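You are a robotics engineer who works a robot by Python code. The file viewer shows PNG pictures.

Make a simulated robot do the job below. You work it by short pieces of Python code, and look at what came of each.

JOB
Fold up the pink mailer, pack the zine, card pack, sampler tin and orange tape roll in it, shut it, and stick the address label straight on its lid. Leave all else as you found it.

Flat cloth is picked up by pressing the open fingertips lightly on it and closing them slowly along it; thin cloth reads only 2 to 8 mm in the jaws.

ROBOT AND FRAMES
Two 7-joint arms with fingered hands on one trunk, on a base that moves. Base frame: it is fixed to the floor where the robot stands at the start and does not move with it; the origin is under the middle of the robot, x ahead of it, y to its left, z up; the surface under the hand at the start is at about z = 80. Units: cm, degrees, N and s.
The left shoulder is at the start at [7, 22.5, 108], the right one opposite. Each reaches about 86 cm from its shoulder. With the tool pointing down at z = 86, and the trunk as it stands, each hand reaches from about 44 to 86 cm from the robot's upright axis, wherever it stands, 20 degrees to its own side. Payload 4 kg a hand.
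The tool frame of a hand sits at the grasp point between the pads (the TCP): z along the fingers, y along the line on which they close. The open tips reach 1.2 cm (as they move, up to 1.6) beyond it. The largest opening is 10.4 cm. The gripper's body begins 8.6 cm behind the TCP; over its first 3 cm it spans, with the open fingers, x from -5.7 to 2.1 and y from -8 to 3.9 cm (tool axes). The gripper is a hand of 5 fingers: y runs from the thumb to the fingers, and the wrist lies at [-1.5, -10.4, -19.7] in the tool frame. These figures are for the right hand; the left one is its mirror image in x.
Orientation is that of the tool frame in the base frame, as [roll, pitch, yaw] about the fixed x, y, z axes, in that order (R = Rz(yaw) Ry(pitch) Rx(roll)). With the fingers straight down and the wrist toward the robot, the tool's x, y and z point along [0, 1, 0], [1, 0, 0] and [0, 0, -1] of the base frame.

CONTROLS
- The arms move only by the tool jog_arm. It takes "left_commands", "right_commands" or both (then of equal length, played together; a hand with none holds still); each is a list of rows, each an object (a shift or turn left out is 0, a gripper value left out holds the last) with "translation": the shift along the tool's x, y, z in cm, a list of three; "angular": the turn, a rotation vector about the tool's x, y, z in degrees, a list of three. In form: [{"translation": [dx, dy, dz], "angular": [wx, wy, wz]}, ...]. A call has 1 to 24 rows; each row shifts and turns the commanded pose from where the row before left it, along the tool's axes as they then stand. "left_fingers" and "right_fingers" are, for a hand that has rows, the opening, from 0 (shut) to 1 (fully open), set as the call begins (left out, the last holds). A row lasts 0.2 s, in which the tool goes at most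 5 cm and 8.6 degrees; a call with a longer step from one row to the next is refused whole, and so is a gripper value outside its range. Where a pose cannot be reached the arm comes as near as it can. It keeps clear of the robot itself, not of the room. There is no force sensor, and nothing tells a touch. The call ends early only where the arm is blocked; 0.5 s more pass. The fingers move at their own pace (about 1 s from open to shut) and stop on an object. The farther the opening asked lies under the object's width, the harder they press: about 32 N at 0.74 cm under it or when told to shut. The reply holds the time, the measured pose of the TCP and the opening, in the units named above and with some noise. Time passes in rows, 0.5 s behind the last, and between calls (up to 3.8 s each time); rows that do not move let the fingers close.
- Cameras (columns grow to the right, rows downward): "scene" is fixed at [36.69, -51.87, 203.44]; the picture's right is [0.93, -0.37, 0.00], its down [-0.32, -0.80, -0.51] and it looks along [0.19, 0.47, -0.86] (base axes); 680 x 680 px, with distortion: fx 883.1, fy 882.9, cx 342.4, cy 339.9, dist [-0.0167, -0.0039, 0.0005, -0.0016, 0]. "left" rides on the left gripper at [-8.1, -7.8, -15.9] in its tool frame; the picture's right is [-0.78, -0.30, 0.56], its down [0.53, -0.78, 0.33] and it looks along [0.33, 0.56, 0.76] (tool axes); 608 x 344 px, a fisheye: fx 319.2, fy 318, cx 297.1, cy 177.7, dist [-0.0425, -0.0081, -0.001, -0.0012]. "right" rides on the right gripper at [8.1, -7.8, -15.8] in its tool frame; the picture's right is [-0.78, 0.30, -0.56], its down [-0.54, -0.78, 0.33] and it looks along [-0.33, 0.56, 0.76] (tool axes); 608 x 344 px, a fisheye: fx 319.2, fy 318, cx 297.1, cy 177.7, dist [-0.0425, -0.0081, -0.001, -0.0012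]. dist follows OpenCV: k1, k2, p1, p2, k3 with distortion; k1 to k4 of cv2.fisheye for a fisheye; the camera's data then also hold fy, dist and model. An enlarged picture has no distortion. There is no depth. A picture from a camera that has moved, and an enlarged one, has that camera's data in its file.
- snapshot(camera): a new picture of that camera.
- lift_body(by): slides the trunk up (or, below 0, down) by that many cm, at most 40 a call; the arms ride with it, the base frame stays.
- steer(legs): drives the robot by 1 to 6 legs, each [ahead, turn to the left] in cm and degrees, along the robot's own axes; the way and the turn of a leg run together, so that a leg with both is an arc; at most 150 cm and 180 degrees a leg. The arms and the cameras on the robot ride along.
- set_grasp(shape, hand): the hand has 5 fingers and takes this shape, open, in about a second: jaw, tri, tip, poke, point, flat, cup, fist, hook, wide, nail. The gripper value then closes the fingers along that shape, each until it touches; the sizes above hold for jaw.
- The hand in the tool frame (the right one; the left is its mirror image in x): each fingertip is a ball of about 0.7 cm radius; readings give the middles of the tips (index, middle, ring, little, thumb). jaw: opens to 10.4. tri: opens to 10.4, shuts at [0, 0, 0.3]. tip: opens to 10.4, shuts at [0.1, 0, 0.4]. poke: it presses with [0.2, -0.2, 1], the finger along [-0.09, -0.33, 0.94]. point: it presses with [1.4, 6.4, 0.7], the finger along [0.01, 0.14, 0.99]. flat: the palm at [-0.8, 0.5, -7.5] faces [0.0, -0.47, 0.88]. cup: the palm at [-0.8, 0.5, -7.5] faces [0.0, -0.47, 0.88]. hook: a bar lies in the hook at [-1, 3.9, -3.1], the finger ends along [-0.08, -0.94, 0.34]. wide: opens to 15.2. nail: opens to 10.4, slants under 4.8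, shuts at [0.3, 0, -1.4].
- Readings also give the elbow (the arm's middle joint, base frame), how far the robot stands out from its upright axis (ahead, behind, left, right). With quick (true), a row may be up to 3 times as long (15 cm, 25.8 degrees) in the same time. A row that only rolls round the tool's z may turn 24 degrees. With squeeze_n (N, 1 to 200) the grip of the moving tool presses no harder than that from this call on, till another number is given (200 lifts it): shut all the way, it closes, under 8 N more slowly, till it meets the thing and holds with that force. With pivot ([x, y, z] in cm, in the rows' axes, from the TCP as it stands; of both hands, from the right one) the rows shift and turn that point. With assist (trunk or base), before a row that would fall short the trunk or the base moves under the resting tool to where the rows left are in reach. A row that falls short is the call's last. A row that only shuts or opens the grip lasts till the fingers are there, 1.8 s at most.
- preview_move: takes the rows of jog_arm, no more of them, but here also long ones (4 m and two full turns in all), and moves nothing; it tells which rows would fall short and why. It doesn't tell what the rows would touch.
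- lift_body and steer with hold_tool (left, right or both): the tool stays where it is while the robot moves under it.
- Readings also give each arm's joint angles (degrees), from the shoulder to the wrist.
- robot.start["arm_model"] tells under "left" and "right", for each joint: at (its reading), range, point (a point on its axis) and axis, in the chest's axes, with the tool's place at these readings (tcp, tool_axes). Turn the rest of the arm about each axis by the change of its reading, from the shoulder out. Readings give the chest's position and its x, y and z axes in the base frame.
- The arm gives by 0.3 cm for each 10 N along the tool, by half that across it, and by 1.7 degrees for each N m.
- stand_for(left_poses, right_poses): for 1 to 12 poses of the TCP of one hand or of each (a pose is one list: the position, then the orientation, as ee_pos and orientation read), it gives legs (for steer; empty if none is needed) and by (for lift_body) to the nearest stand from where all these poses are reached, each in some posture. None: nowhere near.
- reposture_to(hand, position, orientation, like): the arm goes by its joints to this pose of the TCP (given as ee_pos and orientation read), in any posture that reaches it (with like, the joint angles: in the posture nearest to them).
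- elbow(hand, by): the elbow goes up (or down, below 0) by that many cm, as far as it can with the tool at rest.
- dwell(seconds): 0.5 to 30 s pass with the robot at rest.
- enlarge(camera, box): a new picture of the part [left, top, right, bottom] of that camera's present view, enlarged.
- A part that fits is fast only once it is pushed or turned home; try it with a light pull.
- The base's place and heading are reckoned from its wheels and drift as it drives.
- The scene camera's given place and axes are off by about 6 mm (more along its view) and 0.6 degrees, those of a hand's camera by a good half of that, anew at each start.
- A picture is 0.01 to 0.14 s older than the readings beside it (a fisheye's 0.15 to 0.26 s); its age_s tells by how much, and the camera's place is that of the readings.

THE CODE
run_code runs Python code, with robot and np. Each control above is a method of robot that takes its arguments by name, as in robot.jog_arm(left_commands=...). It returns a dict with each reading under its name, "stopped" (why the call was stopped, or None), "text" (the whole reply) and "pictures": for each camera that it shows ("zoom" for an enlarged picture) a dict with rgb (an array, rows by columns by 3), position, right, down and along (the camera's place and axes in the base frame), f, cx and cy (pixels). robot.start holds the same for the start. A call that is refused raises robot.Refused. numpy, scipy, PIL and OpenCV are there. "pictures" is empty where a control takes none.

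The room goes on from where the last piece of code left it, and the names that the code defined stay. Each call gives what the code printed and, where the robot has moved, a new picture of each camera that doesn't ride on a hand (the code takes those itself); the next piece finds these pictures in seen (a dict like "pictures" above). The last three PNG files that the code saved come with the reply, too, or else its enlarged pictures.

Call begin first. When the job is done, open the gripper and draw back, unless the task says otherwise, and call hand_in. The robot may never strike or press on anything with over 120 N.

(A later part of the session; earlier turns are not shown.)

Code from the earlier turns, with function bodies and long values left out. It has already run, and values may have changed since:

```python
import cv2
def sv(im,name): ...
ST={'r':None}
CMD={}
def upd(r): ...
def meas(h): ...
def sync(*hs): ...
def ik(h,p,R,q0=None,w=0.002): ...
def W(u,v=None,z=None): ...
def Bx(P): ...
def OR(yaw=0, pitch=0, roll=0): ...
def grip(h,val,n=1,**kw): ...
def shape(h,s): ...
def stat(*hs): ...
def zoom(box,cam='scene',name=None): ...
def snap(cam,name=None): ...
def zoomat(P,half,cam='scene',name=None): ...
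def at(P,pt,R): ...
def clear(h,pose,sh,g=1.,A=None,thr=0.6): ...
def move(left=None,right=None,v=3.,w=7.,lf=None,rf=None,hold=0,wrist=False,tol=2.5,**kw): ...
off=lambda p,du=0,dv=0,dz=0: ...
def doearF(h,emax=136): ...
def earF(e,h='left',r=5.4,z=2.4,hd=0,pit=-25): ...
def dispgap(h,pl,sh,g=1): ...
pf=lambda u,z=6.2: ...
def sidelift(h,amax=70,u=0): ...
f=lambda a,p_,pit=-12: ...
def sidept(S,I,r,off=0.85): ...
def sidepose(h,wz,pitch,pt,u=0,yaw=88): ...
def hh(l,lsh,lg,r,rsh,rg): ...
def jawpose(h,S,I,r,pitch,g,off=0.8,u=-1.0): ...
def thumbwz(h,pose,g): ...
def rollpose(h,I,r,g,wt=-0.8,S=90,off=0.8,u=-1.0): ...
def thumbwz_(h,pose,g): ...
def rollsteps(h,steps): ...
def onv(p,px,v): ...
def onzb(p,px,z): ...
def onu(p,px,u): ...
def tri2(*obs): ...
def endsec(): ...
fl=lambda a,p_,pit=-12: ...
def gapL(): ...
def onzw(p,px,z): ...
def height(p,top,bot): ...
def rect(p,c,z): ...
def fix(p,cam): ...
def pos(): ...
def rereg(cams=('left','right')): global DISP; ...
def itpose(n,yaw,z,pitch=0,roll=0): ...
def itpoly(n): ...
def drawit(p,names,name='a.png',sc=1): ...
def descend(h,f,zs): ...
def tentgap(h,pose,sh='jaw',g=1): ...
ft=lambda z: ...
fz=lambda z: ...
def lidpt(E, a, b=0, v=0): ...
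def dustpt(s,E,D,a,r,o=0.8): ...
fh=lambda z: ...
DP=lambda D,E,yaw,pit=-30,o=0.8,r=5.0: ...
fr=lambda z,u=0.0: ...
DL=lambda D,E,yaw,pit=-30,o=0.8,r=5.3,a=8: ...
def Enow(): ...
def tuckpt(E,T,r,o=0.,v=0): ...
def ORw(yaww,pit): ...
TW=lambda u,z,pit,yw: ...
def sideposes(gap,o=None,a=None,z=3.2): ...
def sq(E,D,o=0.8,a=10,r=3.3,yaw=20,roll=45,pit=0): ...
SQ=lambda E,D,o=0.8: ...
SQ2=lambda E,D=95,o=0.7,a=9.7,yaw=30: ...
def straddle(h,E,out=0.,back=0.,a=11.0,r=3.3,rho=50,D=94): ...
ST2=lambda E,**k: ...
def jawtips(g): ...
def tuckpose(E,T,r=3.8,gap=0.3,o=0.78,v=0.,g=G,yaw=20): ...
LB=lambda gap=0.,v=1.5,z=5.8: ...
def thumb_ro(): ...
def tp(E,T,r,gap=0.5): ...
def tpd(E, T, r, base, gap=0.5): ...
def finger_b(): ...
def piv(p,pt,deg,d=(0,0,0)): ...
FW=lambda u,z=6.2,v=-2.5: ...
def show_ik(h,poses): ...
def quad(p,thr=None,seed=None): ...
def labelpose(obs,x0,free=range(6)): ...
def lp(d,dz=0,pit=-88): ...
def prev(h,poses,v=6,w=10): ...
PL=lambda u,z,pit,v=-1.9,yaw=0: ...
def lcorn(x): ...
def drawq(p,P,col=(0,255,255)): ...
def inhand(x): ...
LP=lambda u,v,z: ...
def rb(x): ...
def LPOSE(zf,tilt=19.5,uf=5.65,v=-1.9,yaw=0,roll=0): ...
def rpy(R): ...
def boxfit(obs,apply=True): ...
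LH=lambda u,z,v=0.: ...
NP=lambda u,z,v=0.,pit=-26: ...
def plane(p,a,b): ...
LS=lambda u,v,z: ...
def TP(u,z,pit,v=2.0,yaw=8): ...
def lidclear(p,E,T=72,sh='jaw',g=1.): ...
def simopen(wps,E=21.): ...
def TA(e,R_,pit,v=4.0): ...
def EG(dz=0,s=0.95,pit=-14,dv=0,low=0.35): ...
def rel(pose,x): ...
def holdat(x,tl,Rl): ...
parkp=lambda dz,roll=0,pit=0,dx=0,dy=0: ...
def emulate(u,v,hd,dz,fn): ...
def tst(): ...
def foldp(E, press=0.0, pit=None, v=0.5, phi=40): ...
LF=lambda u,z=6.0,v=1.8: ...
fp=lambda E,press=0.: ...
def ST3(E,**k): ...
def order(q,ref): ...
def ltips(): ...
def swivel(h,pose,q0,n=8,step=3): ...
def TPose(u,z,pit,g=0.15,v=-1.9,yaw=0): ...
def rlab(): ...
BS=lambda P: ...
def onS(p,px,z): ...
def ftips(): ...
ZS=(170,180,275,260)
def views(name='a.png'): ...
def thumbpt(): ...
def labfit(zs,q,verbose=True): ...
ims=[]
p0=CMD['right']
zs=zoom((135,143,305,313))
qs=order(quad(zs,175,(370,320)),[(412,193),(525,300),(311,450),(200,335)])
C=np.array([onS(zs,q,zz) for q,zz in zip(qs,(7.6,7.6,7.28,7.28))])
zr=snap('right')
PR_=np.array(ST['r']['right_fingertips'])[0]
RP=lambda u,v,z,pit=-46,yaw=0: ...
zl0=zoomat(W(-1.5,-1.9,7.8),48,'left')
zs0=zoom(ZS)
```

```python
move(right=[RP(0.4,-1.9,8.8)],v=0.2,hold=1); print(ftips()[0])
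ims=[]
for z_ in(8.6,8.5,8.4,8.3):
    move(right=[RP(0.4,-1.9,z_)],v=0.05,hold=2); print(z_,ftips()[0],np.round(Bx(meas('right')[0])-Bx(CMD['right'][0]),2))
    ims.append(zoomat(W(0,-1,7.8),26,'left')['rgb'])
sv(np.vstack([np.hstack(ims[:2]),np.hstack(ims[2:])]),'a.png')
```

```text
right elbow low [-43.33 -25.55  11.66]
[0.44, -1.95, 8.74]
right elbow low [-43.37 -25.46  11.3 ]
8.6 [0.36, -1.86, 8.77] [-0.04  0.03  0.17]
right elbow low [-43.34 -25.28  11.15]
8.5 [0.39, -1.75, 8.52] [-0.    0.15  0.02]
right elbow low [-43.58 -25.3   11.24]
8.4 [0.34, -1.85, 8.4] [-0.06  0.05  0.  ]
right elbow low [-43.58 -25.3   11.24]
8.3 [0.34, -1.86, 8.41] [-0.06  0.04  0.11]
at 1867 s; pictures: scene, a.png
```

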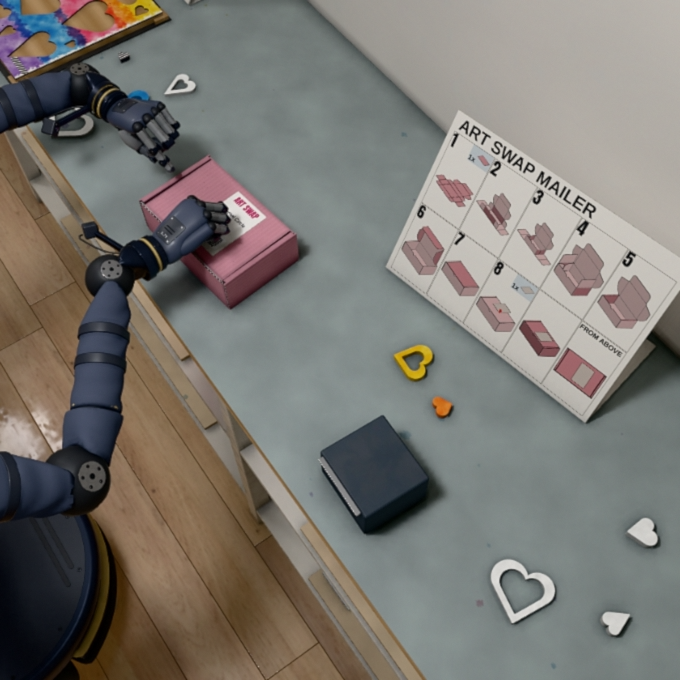

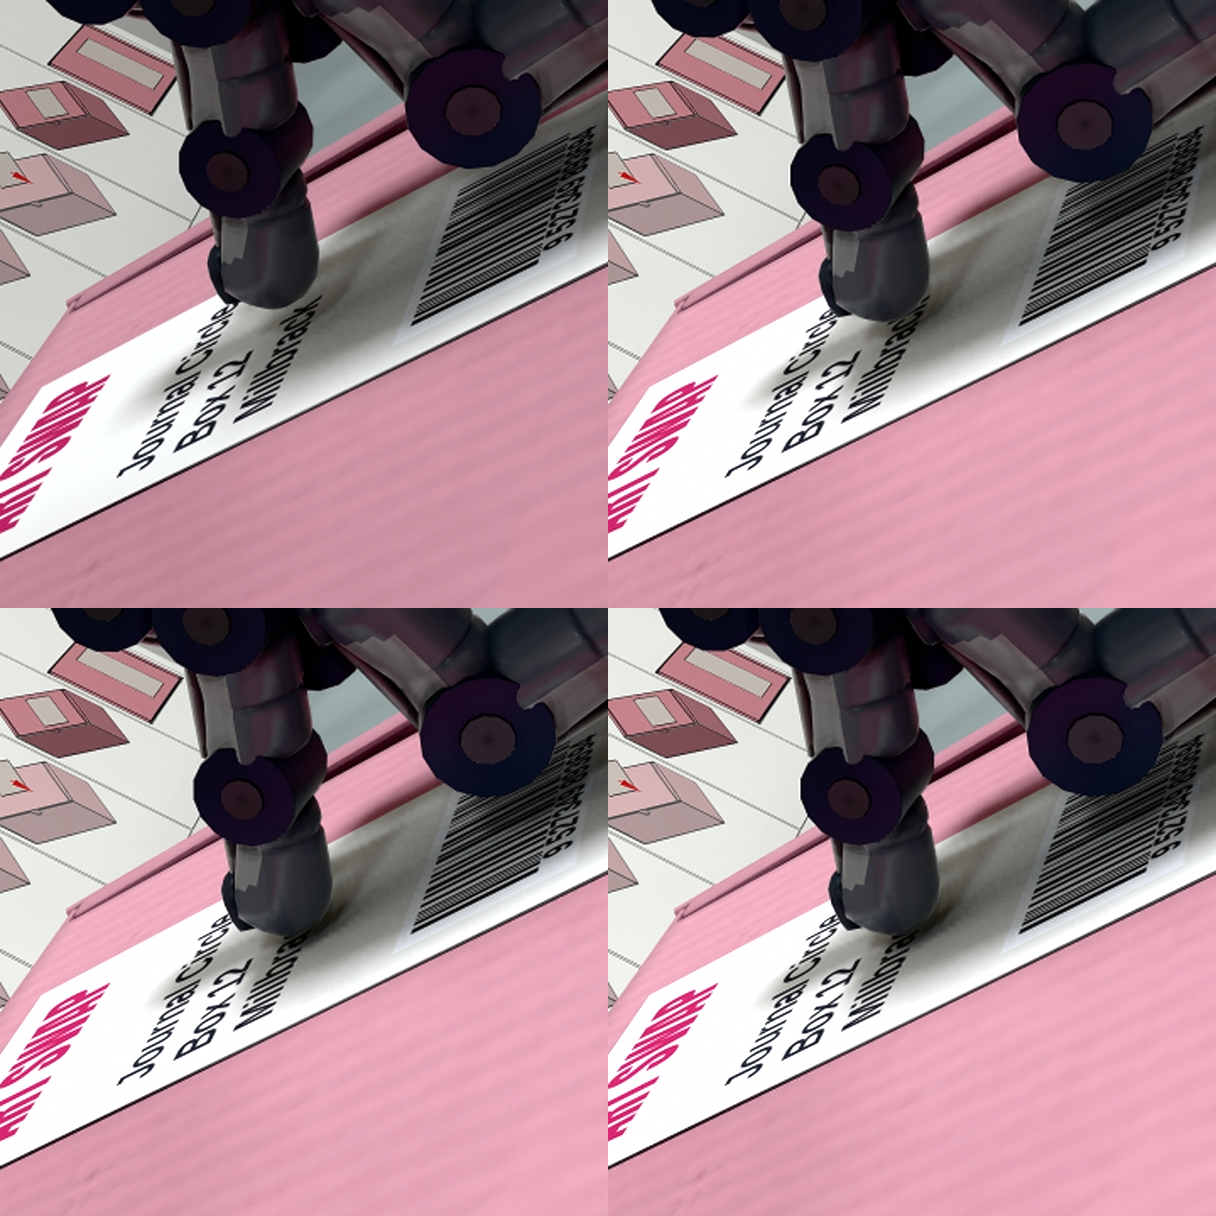

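```python
ims=[]
for z_ in(8.2,8.1,8.0,7.9):
    move(right=[RP(0.4,-1.9,z_)],v=0.05,hold=2); print(z_,ftips()[0],np.round(Bx(meas('right')[0])-Bx(CMD['right'][0]),2),ST['r']['right_fingertips'][0])
    im=zoomat(W(0,-1,7.8),26,'left')['rgb']; ims.append(im)
    white=(im[430:520,30:90].min(2)>200).mean(); print('white',round(float(white),2))
    if white<0.4: break
while len(ims)<4: ims.append(ims[-1])
sv(np.vstack([np.hstack(ims[:2]),np.hstack(ims[2:])]),'a.png')
```

```text
right elbow low [-43.26 -25.2   10.98]
8.2 [0.29, -1.95, 8.24] [-0.11 -0.05  0.04] [0.18, 0.04, 0.34]
white 0.79
right elbow low [-43.21 -25.34  11.32]
8.1 [0.22, -1.84, 8.2] [-0.18  0.06  0.1 ] [0.18, 0.04, 0.34]
white 0.81
right elbow low [-43.37 -25.15  11.05]
8.0 [0.34, -1.88, 8.21] [-0.06  0.02  0.21] [0.18, 0.04, 0.34]
white 0.8
right elbow low [-43.47 -25.31  10.74]
7.9 [0.26, -1.86, 8.02] [-0.14  0.03  0.12] [0.18, 0.04, 0.34]
white 0.79
at 1870 s; pictures: scene, a.png
```

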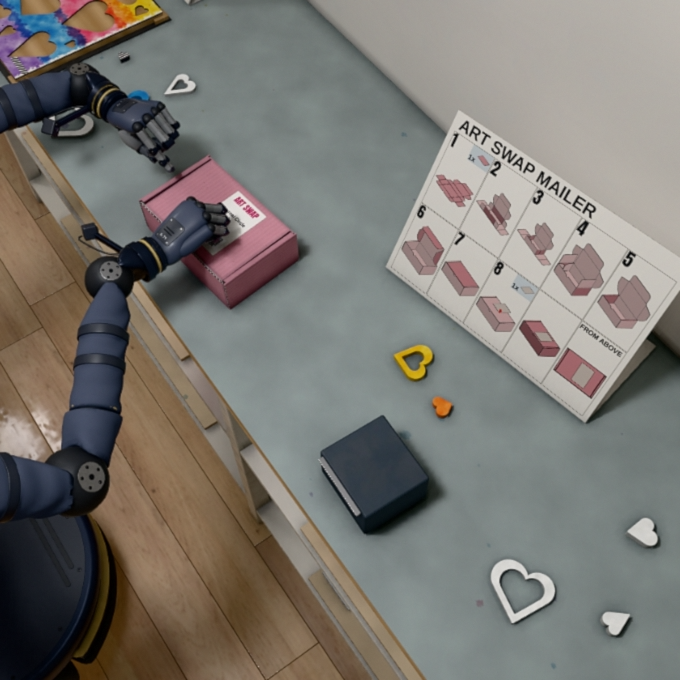

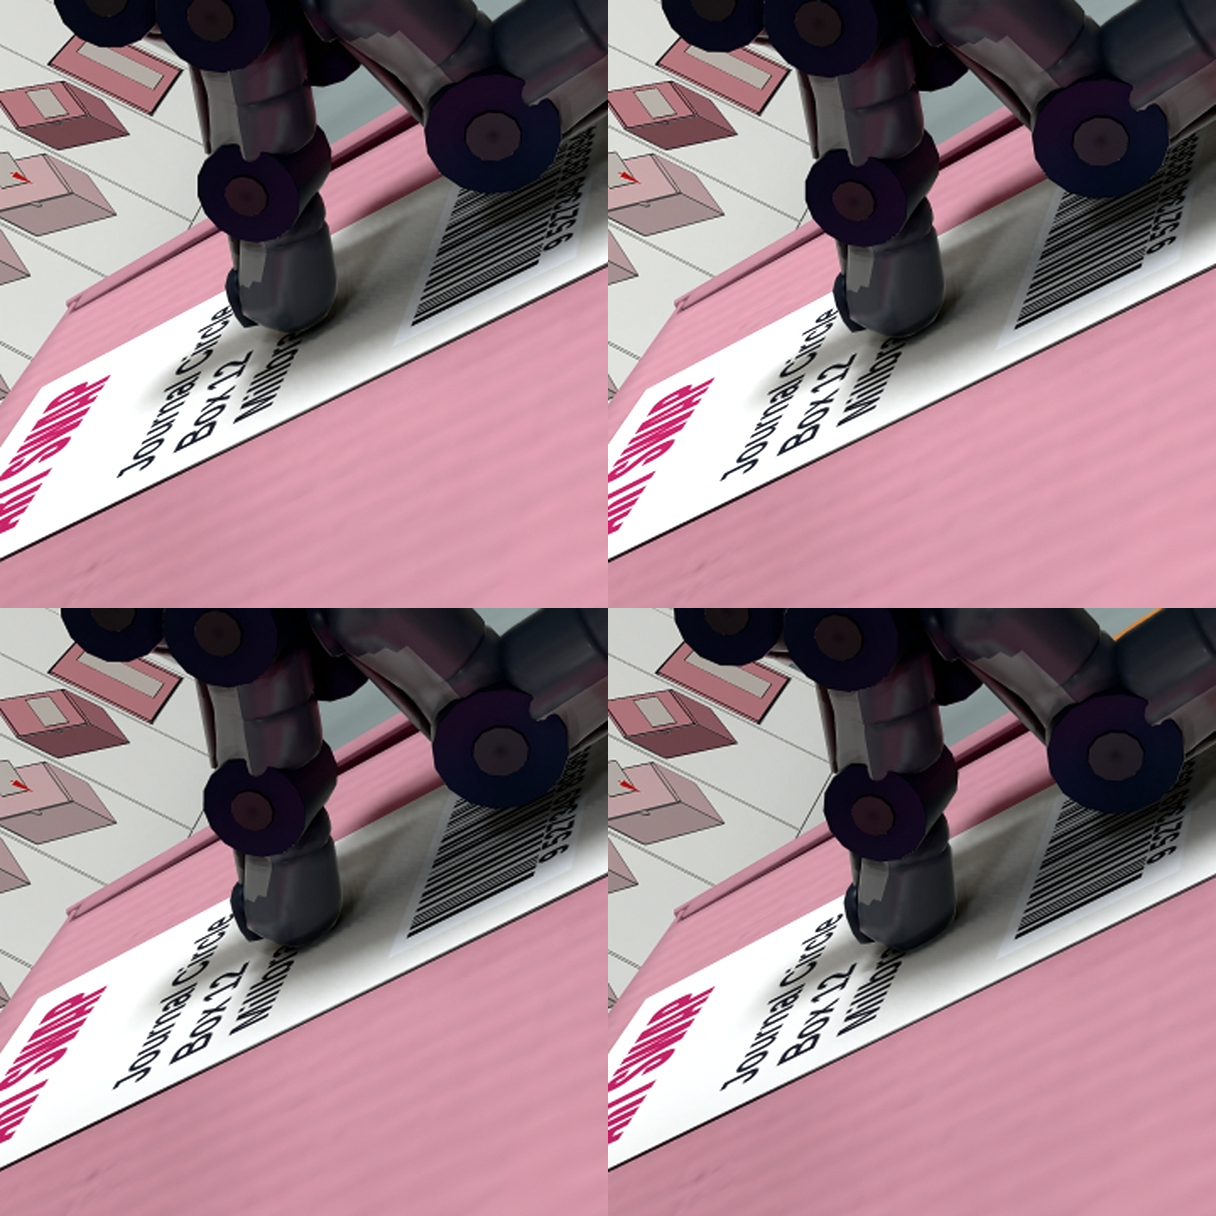

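```python
ims=[]
for z_ in(7.8,7.7):
    move(right=[RP(0.4,-1.9,z_)],v=0.05,hold=2); print(z_,ftips()[0],np.round(Bx(meas('right')[0])-Bx(CMD['right'][0]),2),ST['r']['right_fingertips'][0])
    im=zoomat(W(0,-1,7.8),26,'left')['rgb']; ims.append(im)
upd(robot.dwell(seconds=2)); print(ftips()[0]); ims.append(zoomat(W(0,-1,7.8),26,'left')['rgb'])
move(right=[RP(0.4,-1.9,8.5)],v=0.1); move(right=[RP(0.4,-1.9,9.4)],v=0.3,hold=2); print(ftips()[0]); ims.append(zoomat(W(0,-1,7.8),26,'left')['rgb'])
sv(np.vstack([np.hstack(ims[:2]),np.hstack(ims[2:])]),'a.png'); zs1=zoom(ZS); sv(np.hstack([zs0['rgb'],zs1['rgb']]),'b.png')
```

```text
right elbow low [-43.47 -25.31  10.74]
7.8 [0.26, -1.85, 7.98] [-0.13  0.04  0.18] [0.18, 0.04, 0.34]
right elbow low [-43.47 -25.31  10.74]
7.7 [0.35, -1.82, 8.01] [-0.2   0.07  0.19] [0.19, 0.23, 0.36]
[0.23, -1.7, 8.0]
right elbow low [-43.55 -25.22  11.35]
right elbow low [-43.08 -25.53  11.57]
[0.32, -1.71, 9.71]
at 1878 s; pictures: scene, a.png, b.png
```

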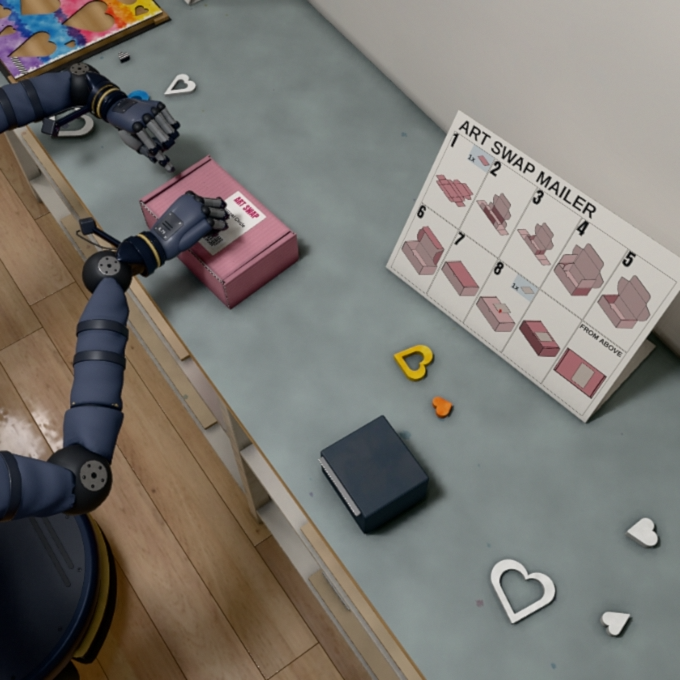

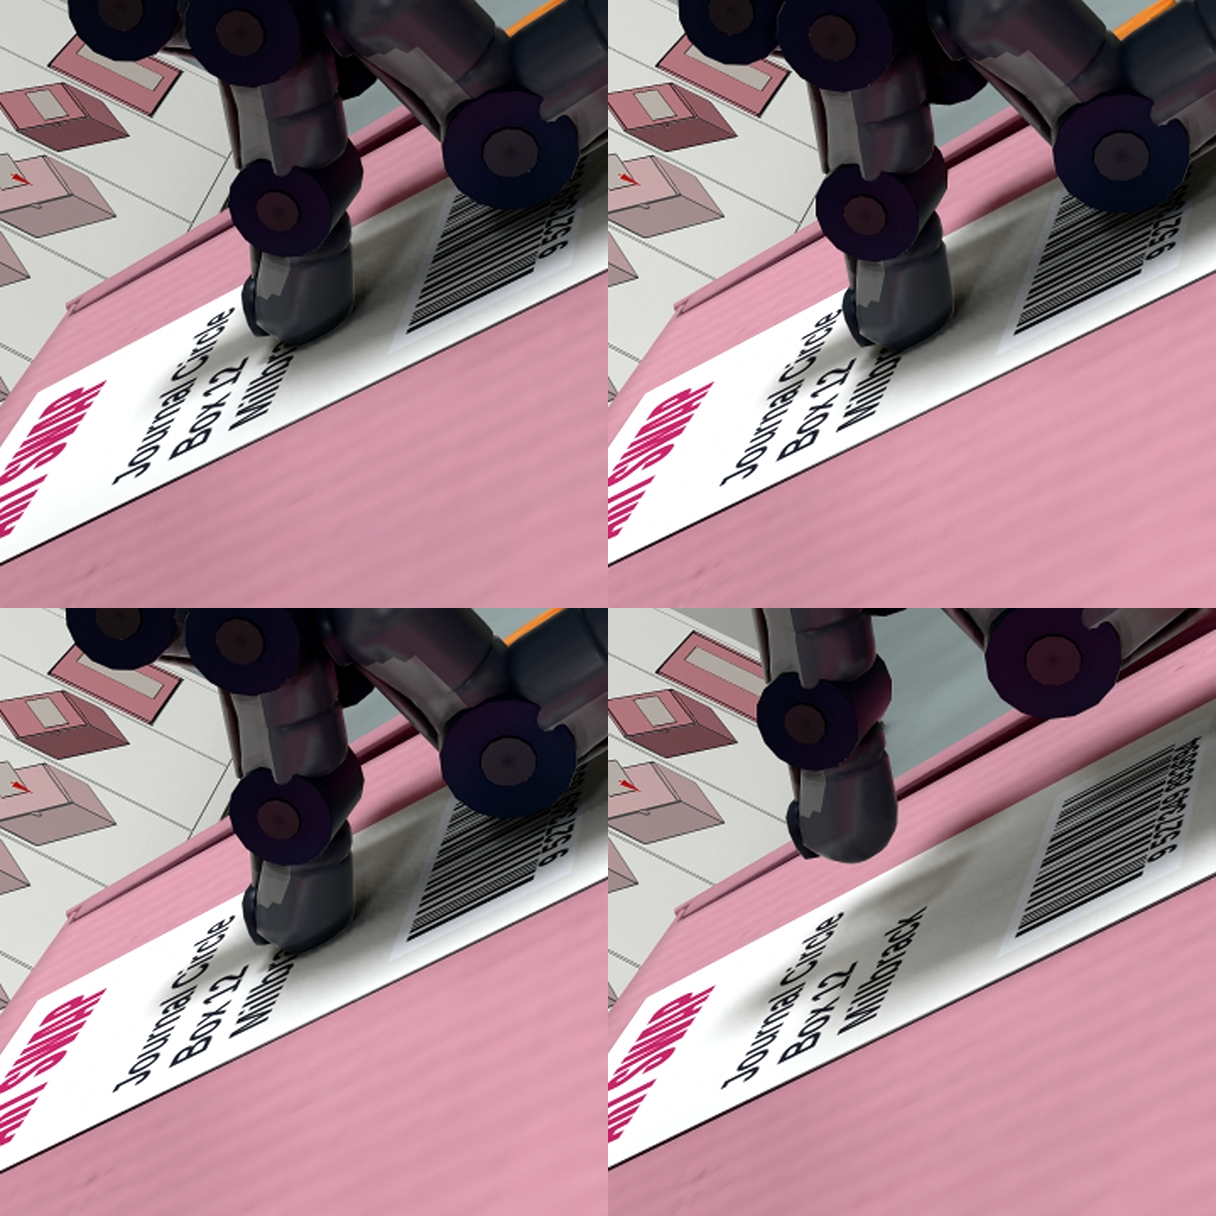

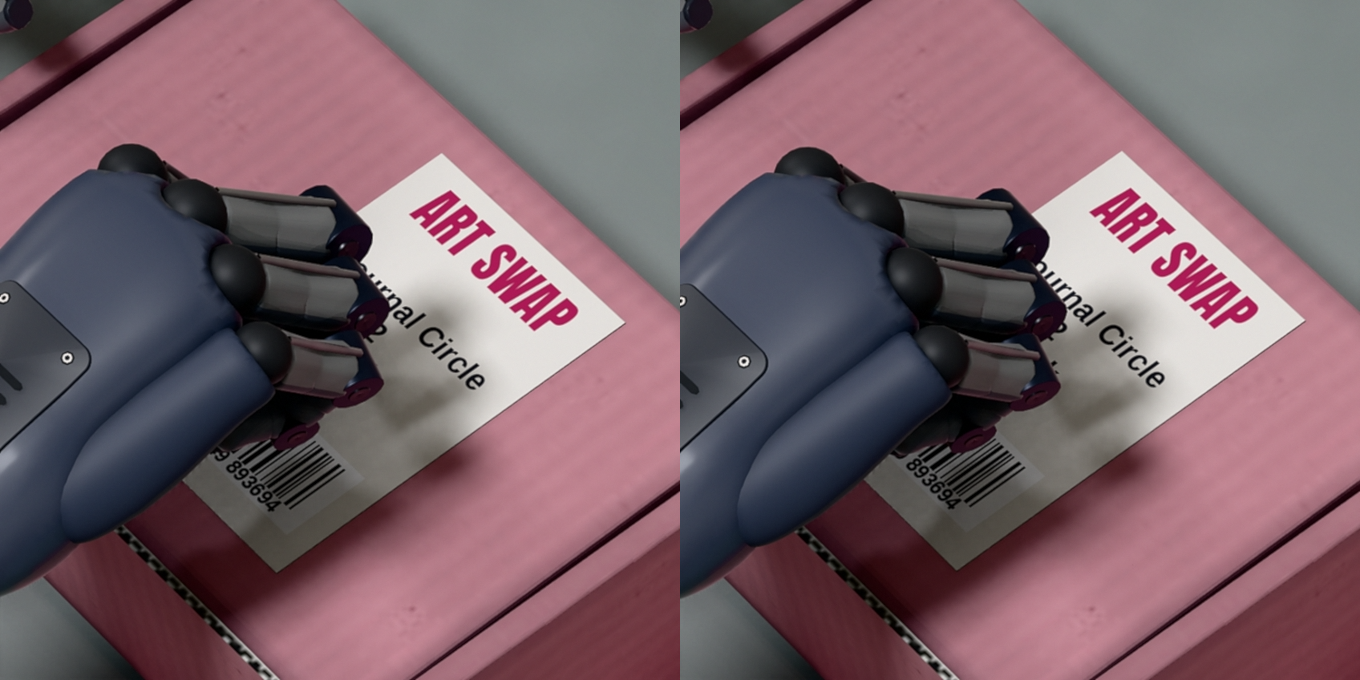

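```python
ims=[]
move(right=[RP(0.7,-1.9,8.6)],v=0.2); move(right=[RP(0.7,-1.9,8.05)],v=0.06,hold=2); print(ftips()[0]); ims.append(zoomat(W(0,-1,7.8),26,'left')['rgb'])
for u in(0.4,0.05):
    move(right=[RP(u,-1.9,8.05)],v=0.06,hold=2); print(u,ftips()[0]); ims.append(zoomat(W(0,-1,7.8),26,'left')['rgb'])
move(right=[RP(0.05,-1.9,8.6)],v=0.1); move(right=[RP(0.4,-1.9,9.4)],v=0.3,hold=2); ims.append(zoomat(W(0,-1,7.8),26,'left')['rgb'])
sv(np.vstack([np.hstack(ims[:2]),np.hstack(ims[2:])]),'a.png'); zs2=zoom(ZS); sv(np.hstack([zs1['rgb'],zs2['rgb']]),'b.png')
```

```text
right elbow low [-42.95 -25.29  11.64]
right elbow low [-43.26 -25.29  11.14]
[0.57, -1.71, 8.24]
right elbow low [-43.22 -25.46  11.19]
0.4 [0.11, -1.88, 8.32]
right elbow low [-43.76 -25.44  10.92]
0.05 [-0.04, -1.7, 8.13]
right elbow low [-43.4  -25.31  11.39]
right elbow low [-43.22 -25.55  11.51]
at 1888 s; pictures: scene, a.png, b.png
```

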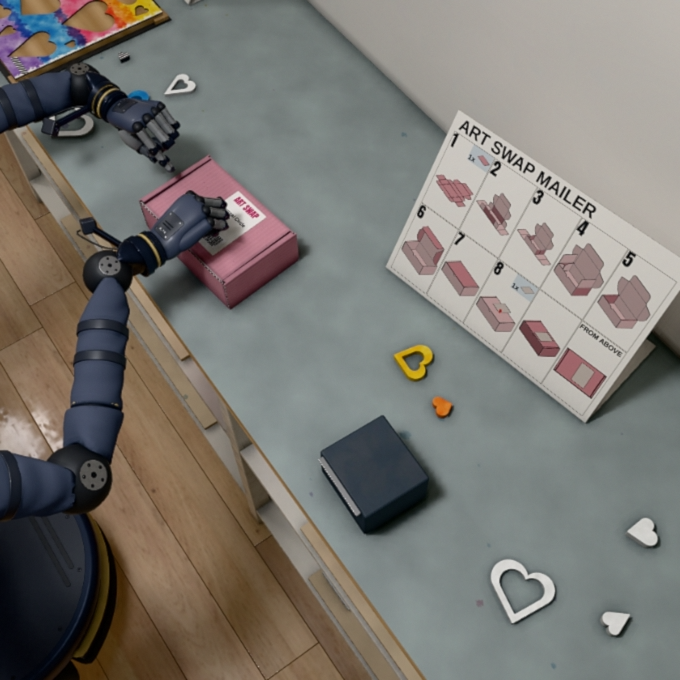

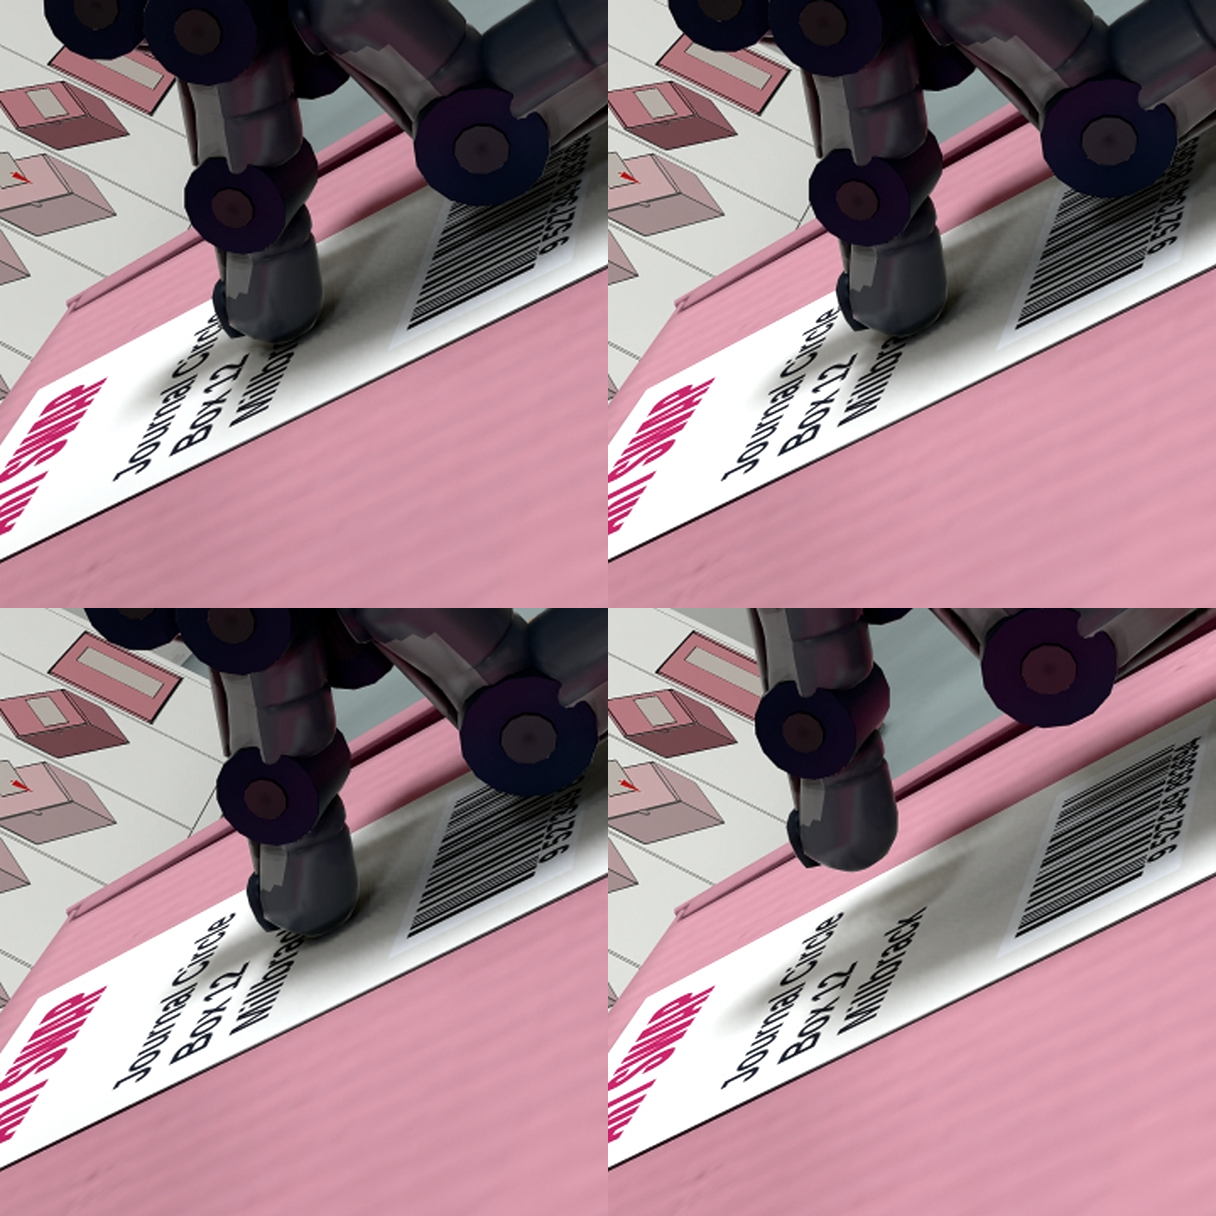

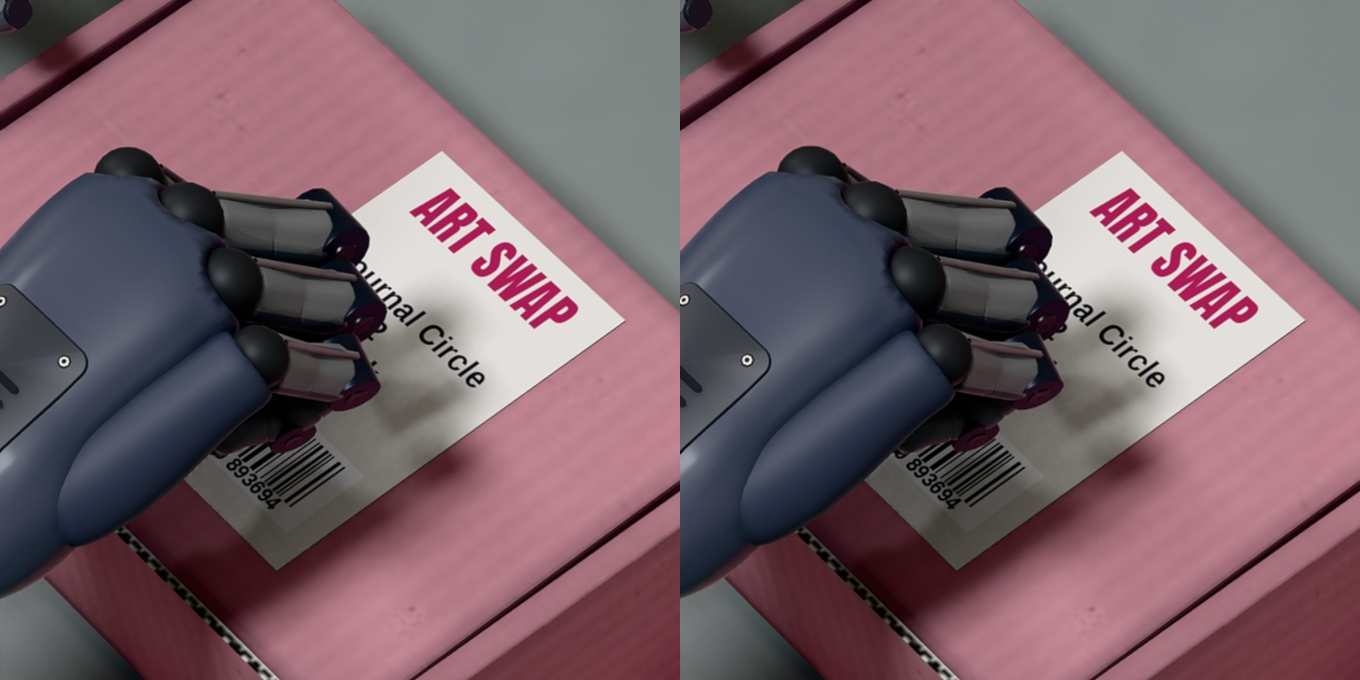

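```python
def zc_(u): return 8.22+(u-0.4)*0.028
def pressat(u,v,d=0.38,pit=-42):
    z=zc_(u)
    move(right=[RP(u,v,z+1.1,pit)],v=0.8); move(right=[RP(u,v,z+0.25,pit)],v=0.25); move(right=[RP(u,v,z-d,pit)],v=0.1,hold=5)
    t=ftips()[0]; im=zoomat(W(0,-1.9,7.8),48,'left')['rgb']
    move(right=[RP(u,v,z+0.25,pit)],v=0.15); move(right=[RP(u,v,z+1.1,pit)],v=0.4)
    print((u,v),'cmd',round(z-d,2),'tip',t); return im
import io,contextlib
def quiet(f,*a,**k):
    b=io.StringIO()
    with contextlib.redirect_stdout(b): r=f(*a,**k)
    print('\n'.join(l for l in b.getvalue().split('\n') if l and 'elbow low' not in l)); return r
ims=[quiet(pressat,4.6,0.5),quiet(pressat,4.6,-4.4)]
sv(np.hstack(ims),'a.png')
```

```text
(4.6, 0.5) cmd 7.96 tip [4.52, 0.61, 8.33]
(4.6, -4.4) cmd 7.96 tip [4.61, -4.48, 8.29]
at 1903 s; pictures: scene, a.png
```

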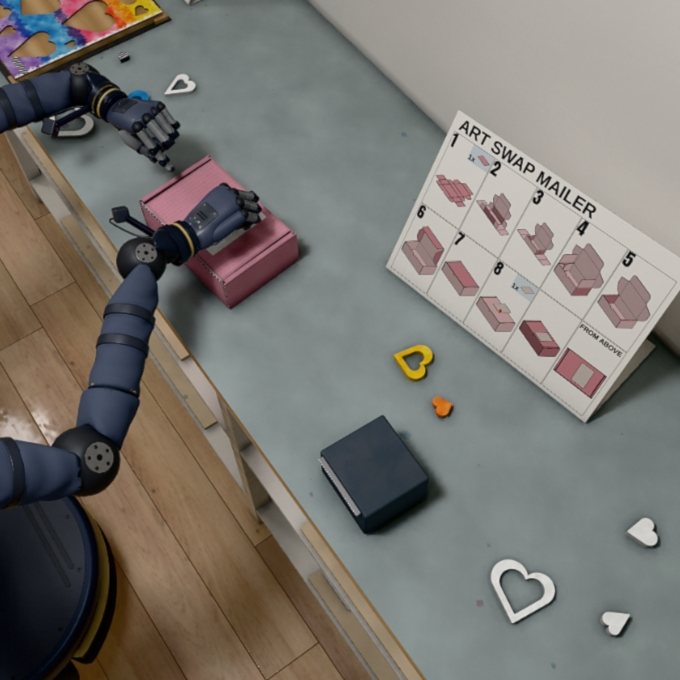

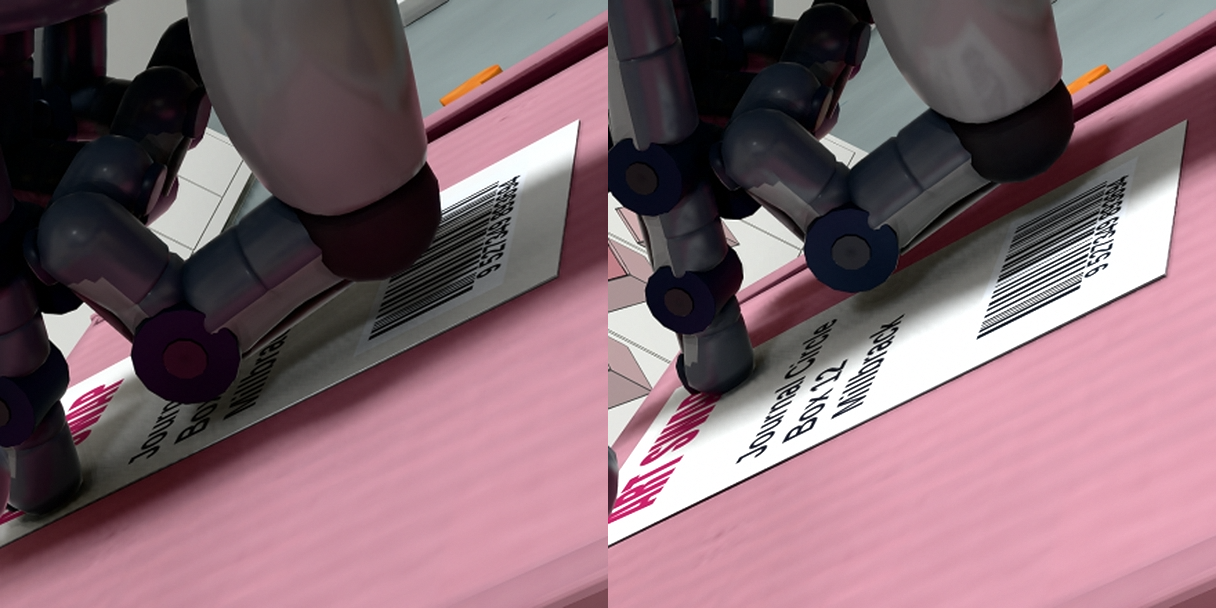

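```python
ims=[quiet(pressat,0.4,-4.4,0.35),quiet(pressat,0.4,0.5,0.35),quiet(pressat,-3.8,0.5,0.3),quiet(pressat,-3.8,-4.4,0.3)]
sv(np.vstack([np.hstack(ims[:2]),np.hstack(ims[2:])]),'a.png')
quiet(move,right=[RP(-4,-4.4,12,-42),RP(-9,-14,19,-44)],v=1.5,hold=1)
zs=zoom((135,143,305,313)); sv(zs['rgb'],'b.png')
```

```text
(0.4, -4.4) cmd 7.87 tip [0.26, -4.35, 8.07]
(0.4, 0.5) cmd 7.87 tip [0.23, 0.64, 8.05]
(-3.8, 0.5) cmd 7.8 tip [-3.77, 0.46, 8.06]
(-3.8, -4.4) cmd 7.8 tip [-3.88, -4.4, 8.03]
Traceback (most recent call last):
  File "code403", line 3, in <module>
    quiet(move,right=[RP(-4,-4.4,12,-42),RP(-9,-14,19,-44)],v=1.5,hold=1)
    ~~~~~^^^^^^^^^^^^^^^^^^^^^^^^^^^^^^^^^^^^^^^^^^^^^^^^^^^^^^^^^^^^^^^^
  File "code402", line 11, in quiet
    with contextlib.redirect_stdout(b): r=f(*a,**k)
                                          ~^^^^^^^^
  File "code56", line 20, in move
    if 'every row is in reach' not in pv['text']: raise RuntimeError(pv['text'])
                                                  ^^^^^^^^^^^^^^^^^^^^^^^^^^^^^^
RuntimeError: right hand would fall short: row 6, 7, 8, 9, 10, 11 (row 6: joint 5 at its end (1 is at the shoulder); short by 1.3 cm and 0.0 degrees; another posture of the arm reaches the last pose; with assist the robot looks for a place from which the rows are in reach)
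right fingertips at the last pose, as now bent (base frame): [[47.0, 22.8, 99.0], [44.0, 20.6, 102.4], [43.7, 18.8, 102.7], [43.5, 17.4, 103.0], [43.9, 22.1, 101.9]]
at 1933 s; pictures: scene, a.png
```

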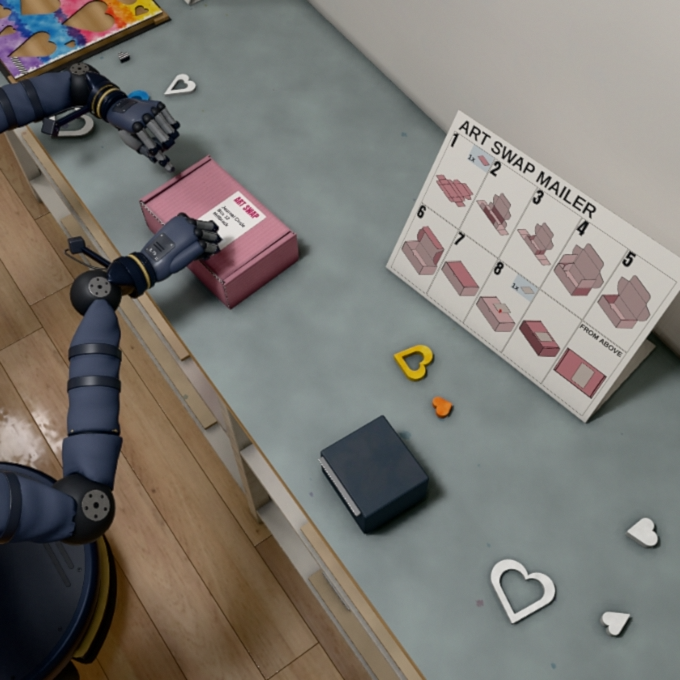

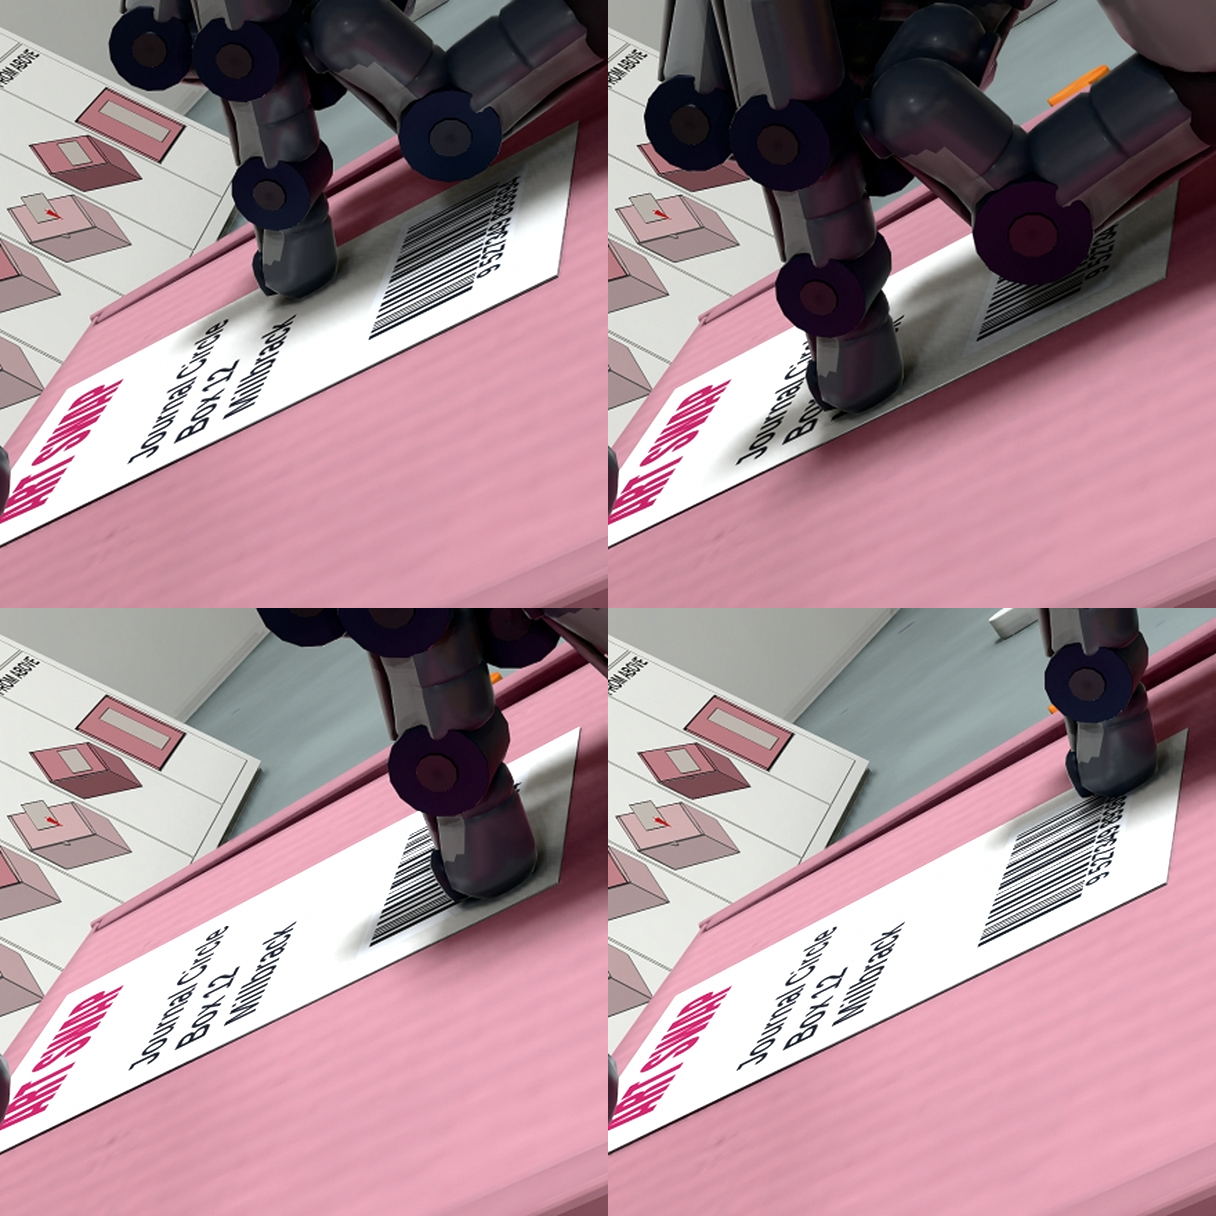

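```python
def tst():
    ims=[]
    move(right=[RP(0.4,-6.7,9.4,-44)],v=0.8); move(right=[RP(0.4,-6.7,8.5,-44)],v=0.25); move(right=[RP(0.4,-6.7,8.02,-44)],v=0.08,hold=2); print(ftips()[0]); ims.append(zoomat(W(0,-1.9,7.8),48,'left')['rgb'])
    move(right=[RP(0.4,-5.2,8.02,-44)],v=0.1,hold=2); print(ftips()[0]); ims.append(zoomat(W(0,-1.9,7.8),48,'left')['rgb'])
    move(right=[RP(0.4,-5.2,8.6,-44)],v=0.12); move(right=[RP(0.4,-5.2,11,-46)],v=0.6); move(right=[RP(-5,-14,17,-58),RP(-10,-24,19,-62)],v=1.8,hold=1)
    return ims
ims=quiet(tst); sv(np.hstack(ims),'a.png')
zs=zoom((135,143,305,313)); sv(zs['rgb'],'b.png')
qs=order(quad(zs,175,(370,320)),[(412,193),(525,300),(311,450),(200,335)]); print(np.round(qs,1))
C=np.array([onS(zs,q,zz) for q,zz in zip(qs,(7.6,7.6,7.28,7.28))]); print(C.tolist(),'centre',C.mean(0))
print('side headings',np.degrees(np.arctan2(*(C[0]-C[3])[[1,0]])),np.degrees(np.arctan2(*(C[1]-C[2])[[1,0]])),'end headings',-np.degrees(np.arctan2(*(C[0]-C[1])[[0,1]])),-np.degrees(np.arctan2(*(C[3]-C[2])[[0,1]])))
```

```text
[0.5, -6.68, 8.14]
[0.23, -5.14, 7.98]
[[412.1 191.6]
 [524.5 295.4]
 [309.9 449.5]
 [198.6 340. ]]
[[6.17, 1.92, 7.6], [6.12, -5.68, 7.6], [-5.34, -5.64, 7.28], [-5.3, 1.98, 7.28]] centre [ 0.41 -1.85  7.44]
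side headings -0.29971363685687347 -0.19998445667886913 end headings -0.3769404795971319 -0.30076248424349383
at 1947 s; pictures: scene, a.png, b.png
```

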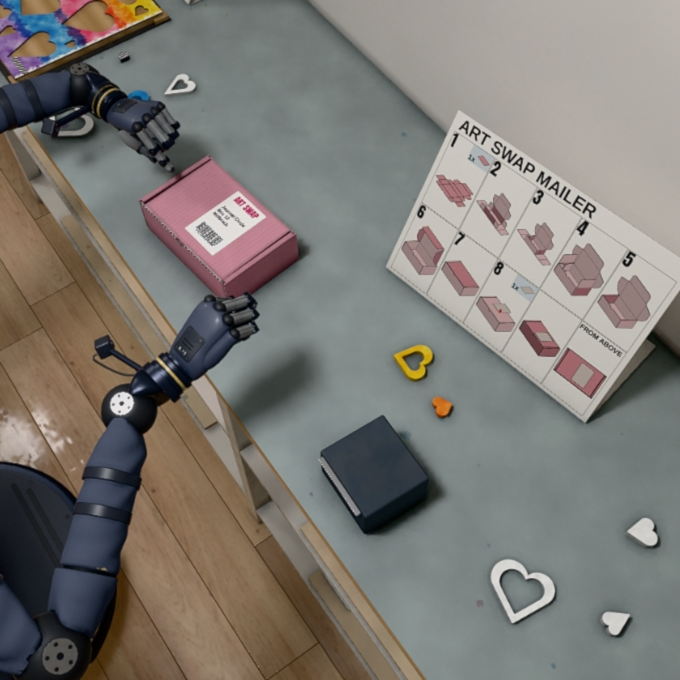

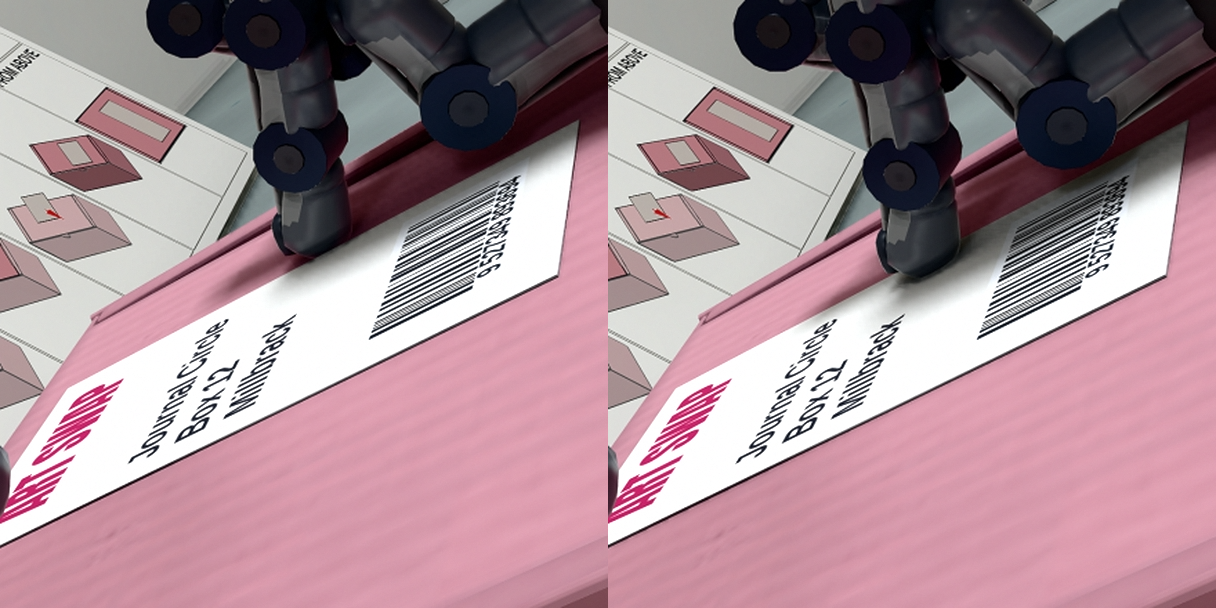

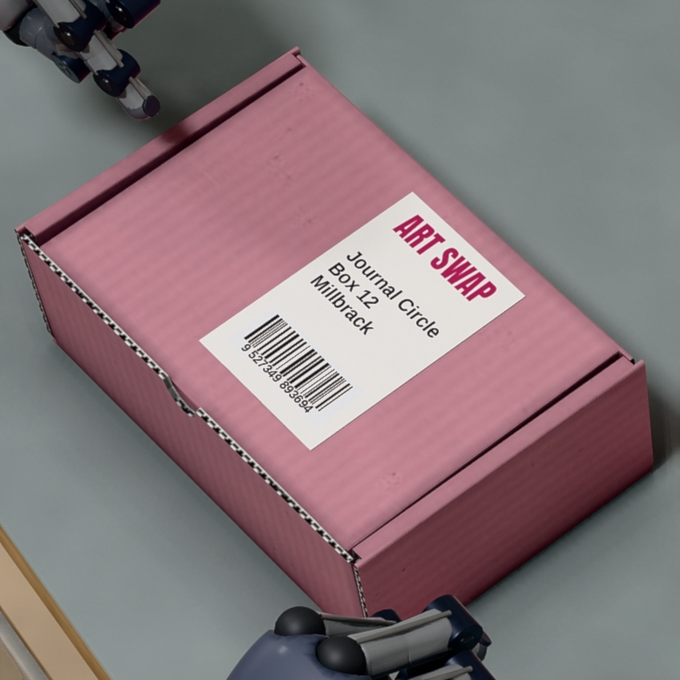

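```python
quiet(move,left=[off(CMD['left'],-1,4,5),(W(-12,24,22),OR(-70,-40))],right=[RP(-16,-26,22,-62)],v=2.5,w=6)
shape('left','jaw'); shape('right','jaw'); grip('left',1.0,2,squeeze_n=200); grip('right',1.0,2,squeeze_n=200); sync()
upd(robot.steer(legs=[[-10,0]])); sync()
upd(robot.dwell(seconds=20)); stat(); pos()
s=snap('scene'); s0=robot.start['pictures']['scene']['rgb']
sv(np.hstack([s0,s['rgb']]),'a.png')
zs=zoom((135,143,305,313)); sv(zs['rgb'],'b.png')
qs=order(quad(zs,175,(370,320)),[(412,193),(525,300),(311,450),(200,335)]); print(np.round(qs,1))
zl=zoomat(W(0,0,4),75,'left'); zr=zoomat(W(0,0,4),75,'right'); sv(np.hstack([zl['rgb'],zr['rgb']]),'c.png')
```

```text
left jaw w 9.55 tcp [-21.85  24.97  21.84] y [ 0.26 -0.72  0.64] z [ 0.22 -0.6  -0.77] q [55.6, 71.1, -52.4, 94.5, -33.9, 47.0, 110.4] elb [-56.  57.  28.]
   idx [-20.84  20.43  25.38] mid [-19.19  20.84  25.34] thb [-23.35  29.15  17.91]
right jaw w 10.36 tcp [-26.08 -24.84  21.94] y [0.47 0.   0.88] z [ 0.88  0.01 -0.47] q [21.5, 62.0, -35.2, 127.9, 148.3, 41.8, -91.5] elb [-72. -46.  19.]
   idx [-23.08 -24.19  26.86] mid [-22.97 -25.96  26.97] thb [-28.69 -24.85  16.54]
robot [-27.1, 19.66, 11.0] box-frame [-80.4   6.5] -7.4 chest z 33.75
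[[412.  191.5]
 [524.4 295.5]
 [309.9 449.5]
 [198.7 340.1]]
at 1976 s; pictures: scene, a.png, b.png, c.png
```

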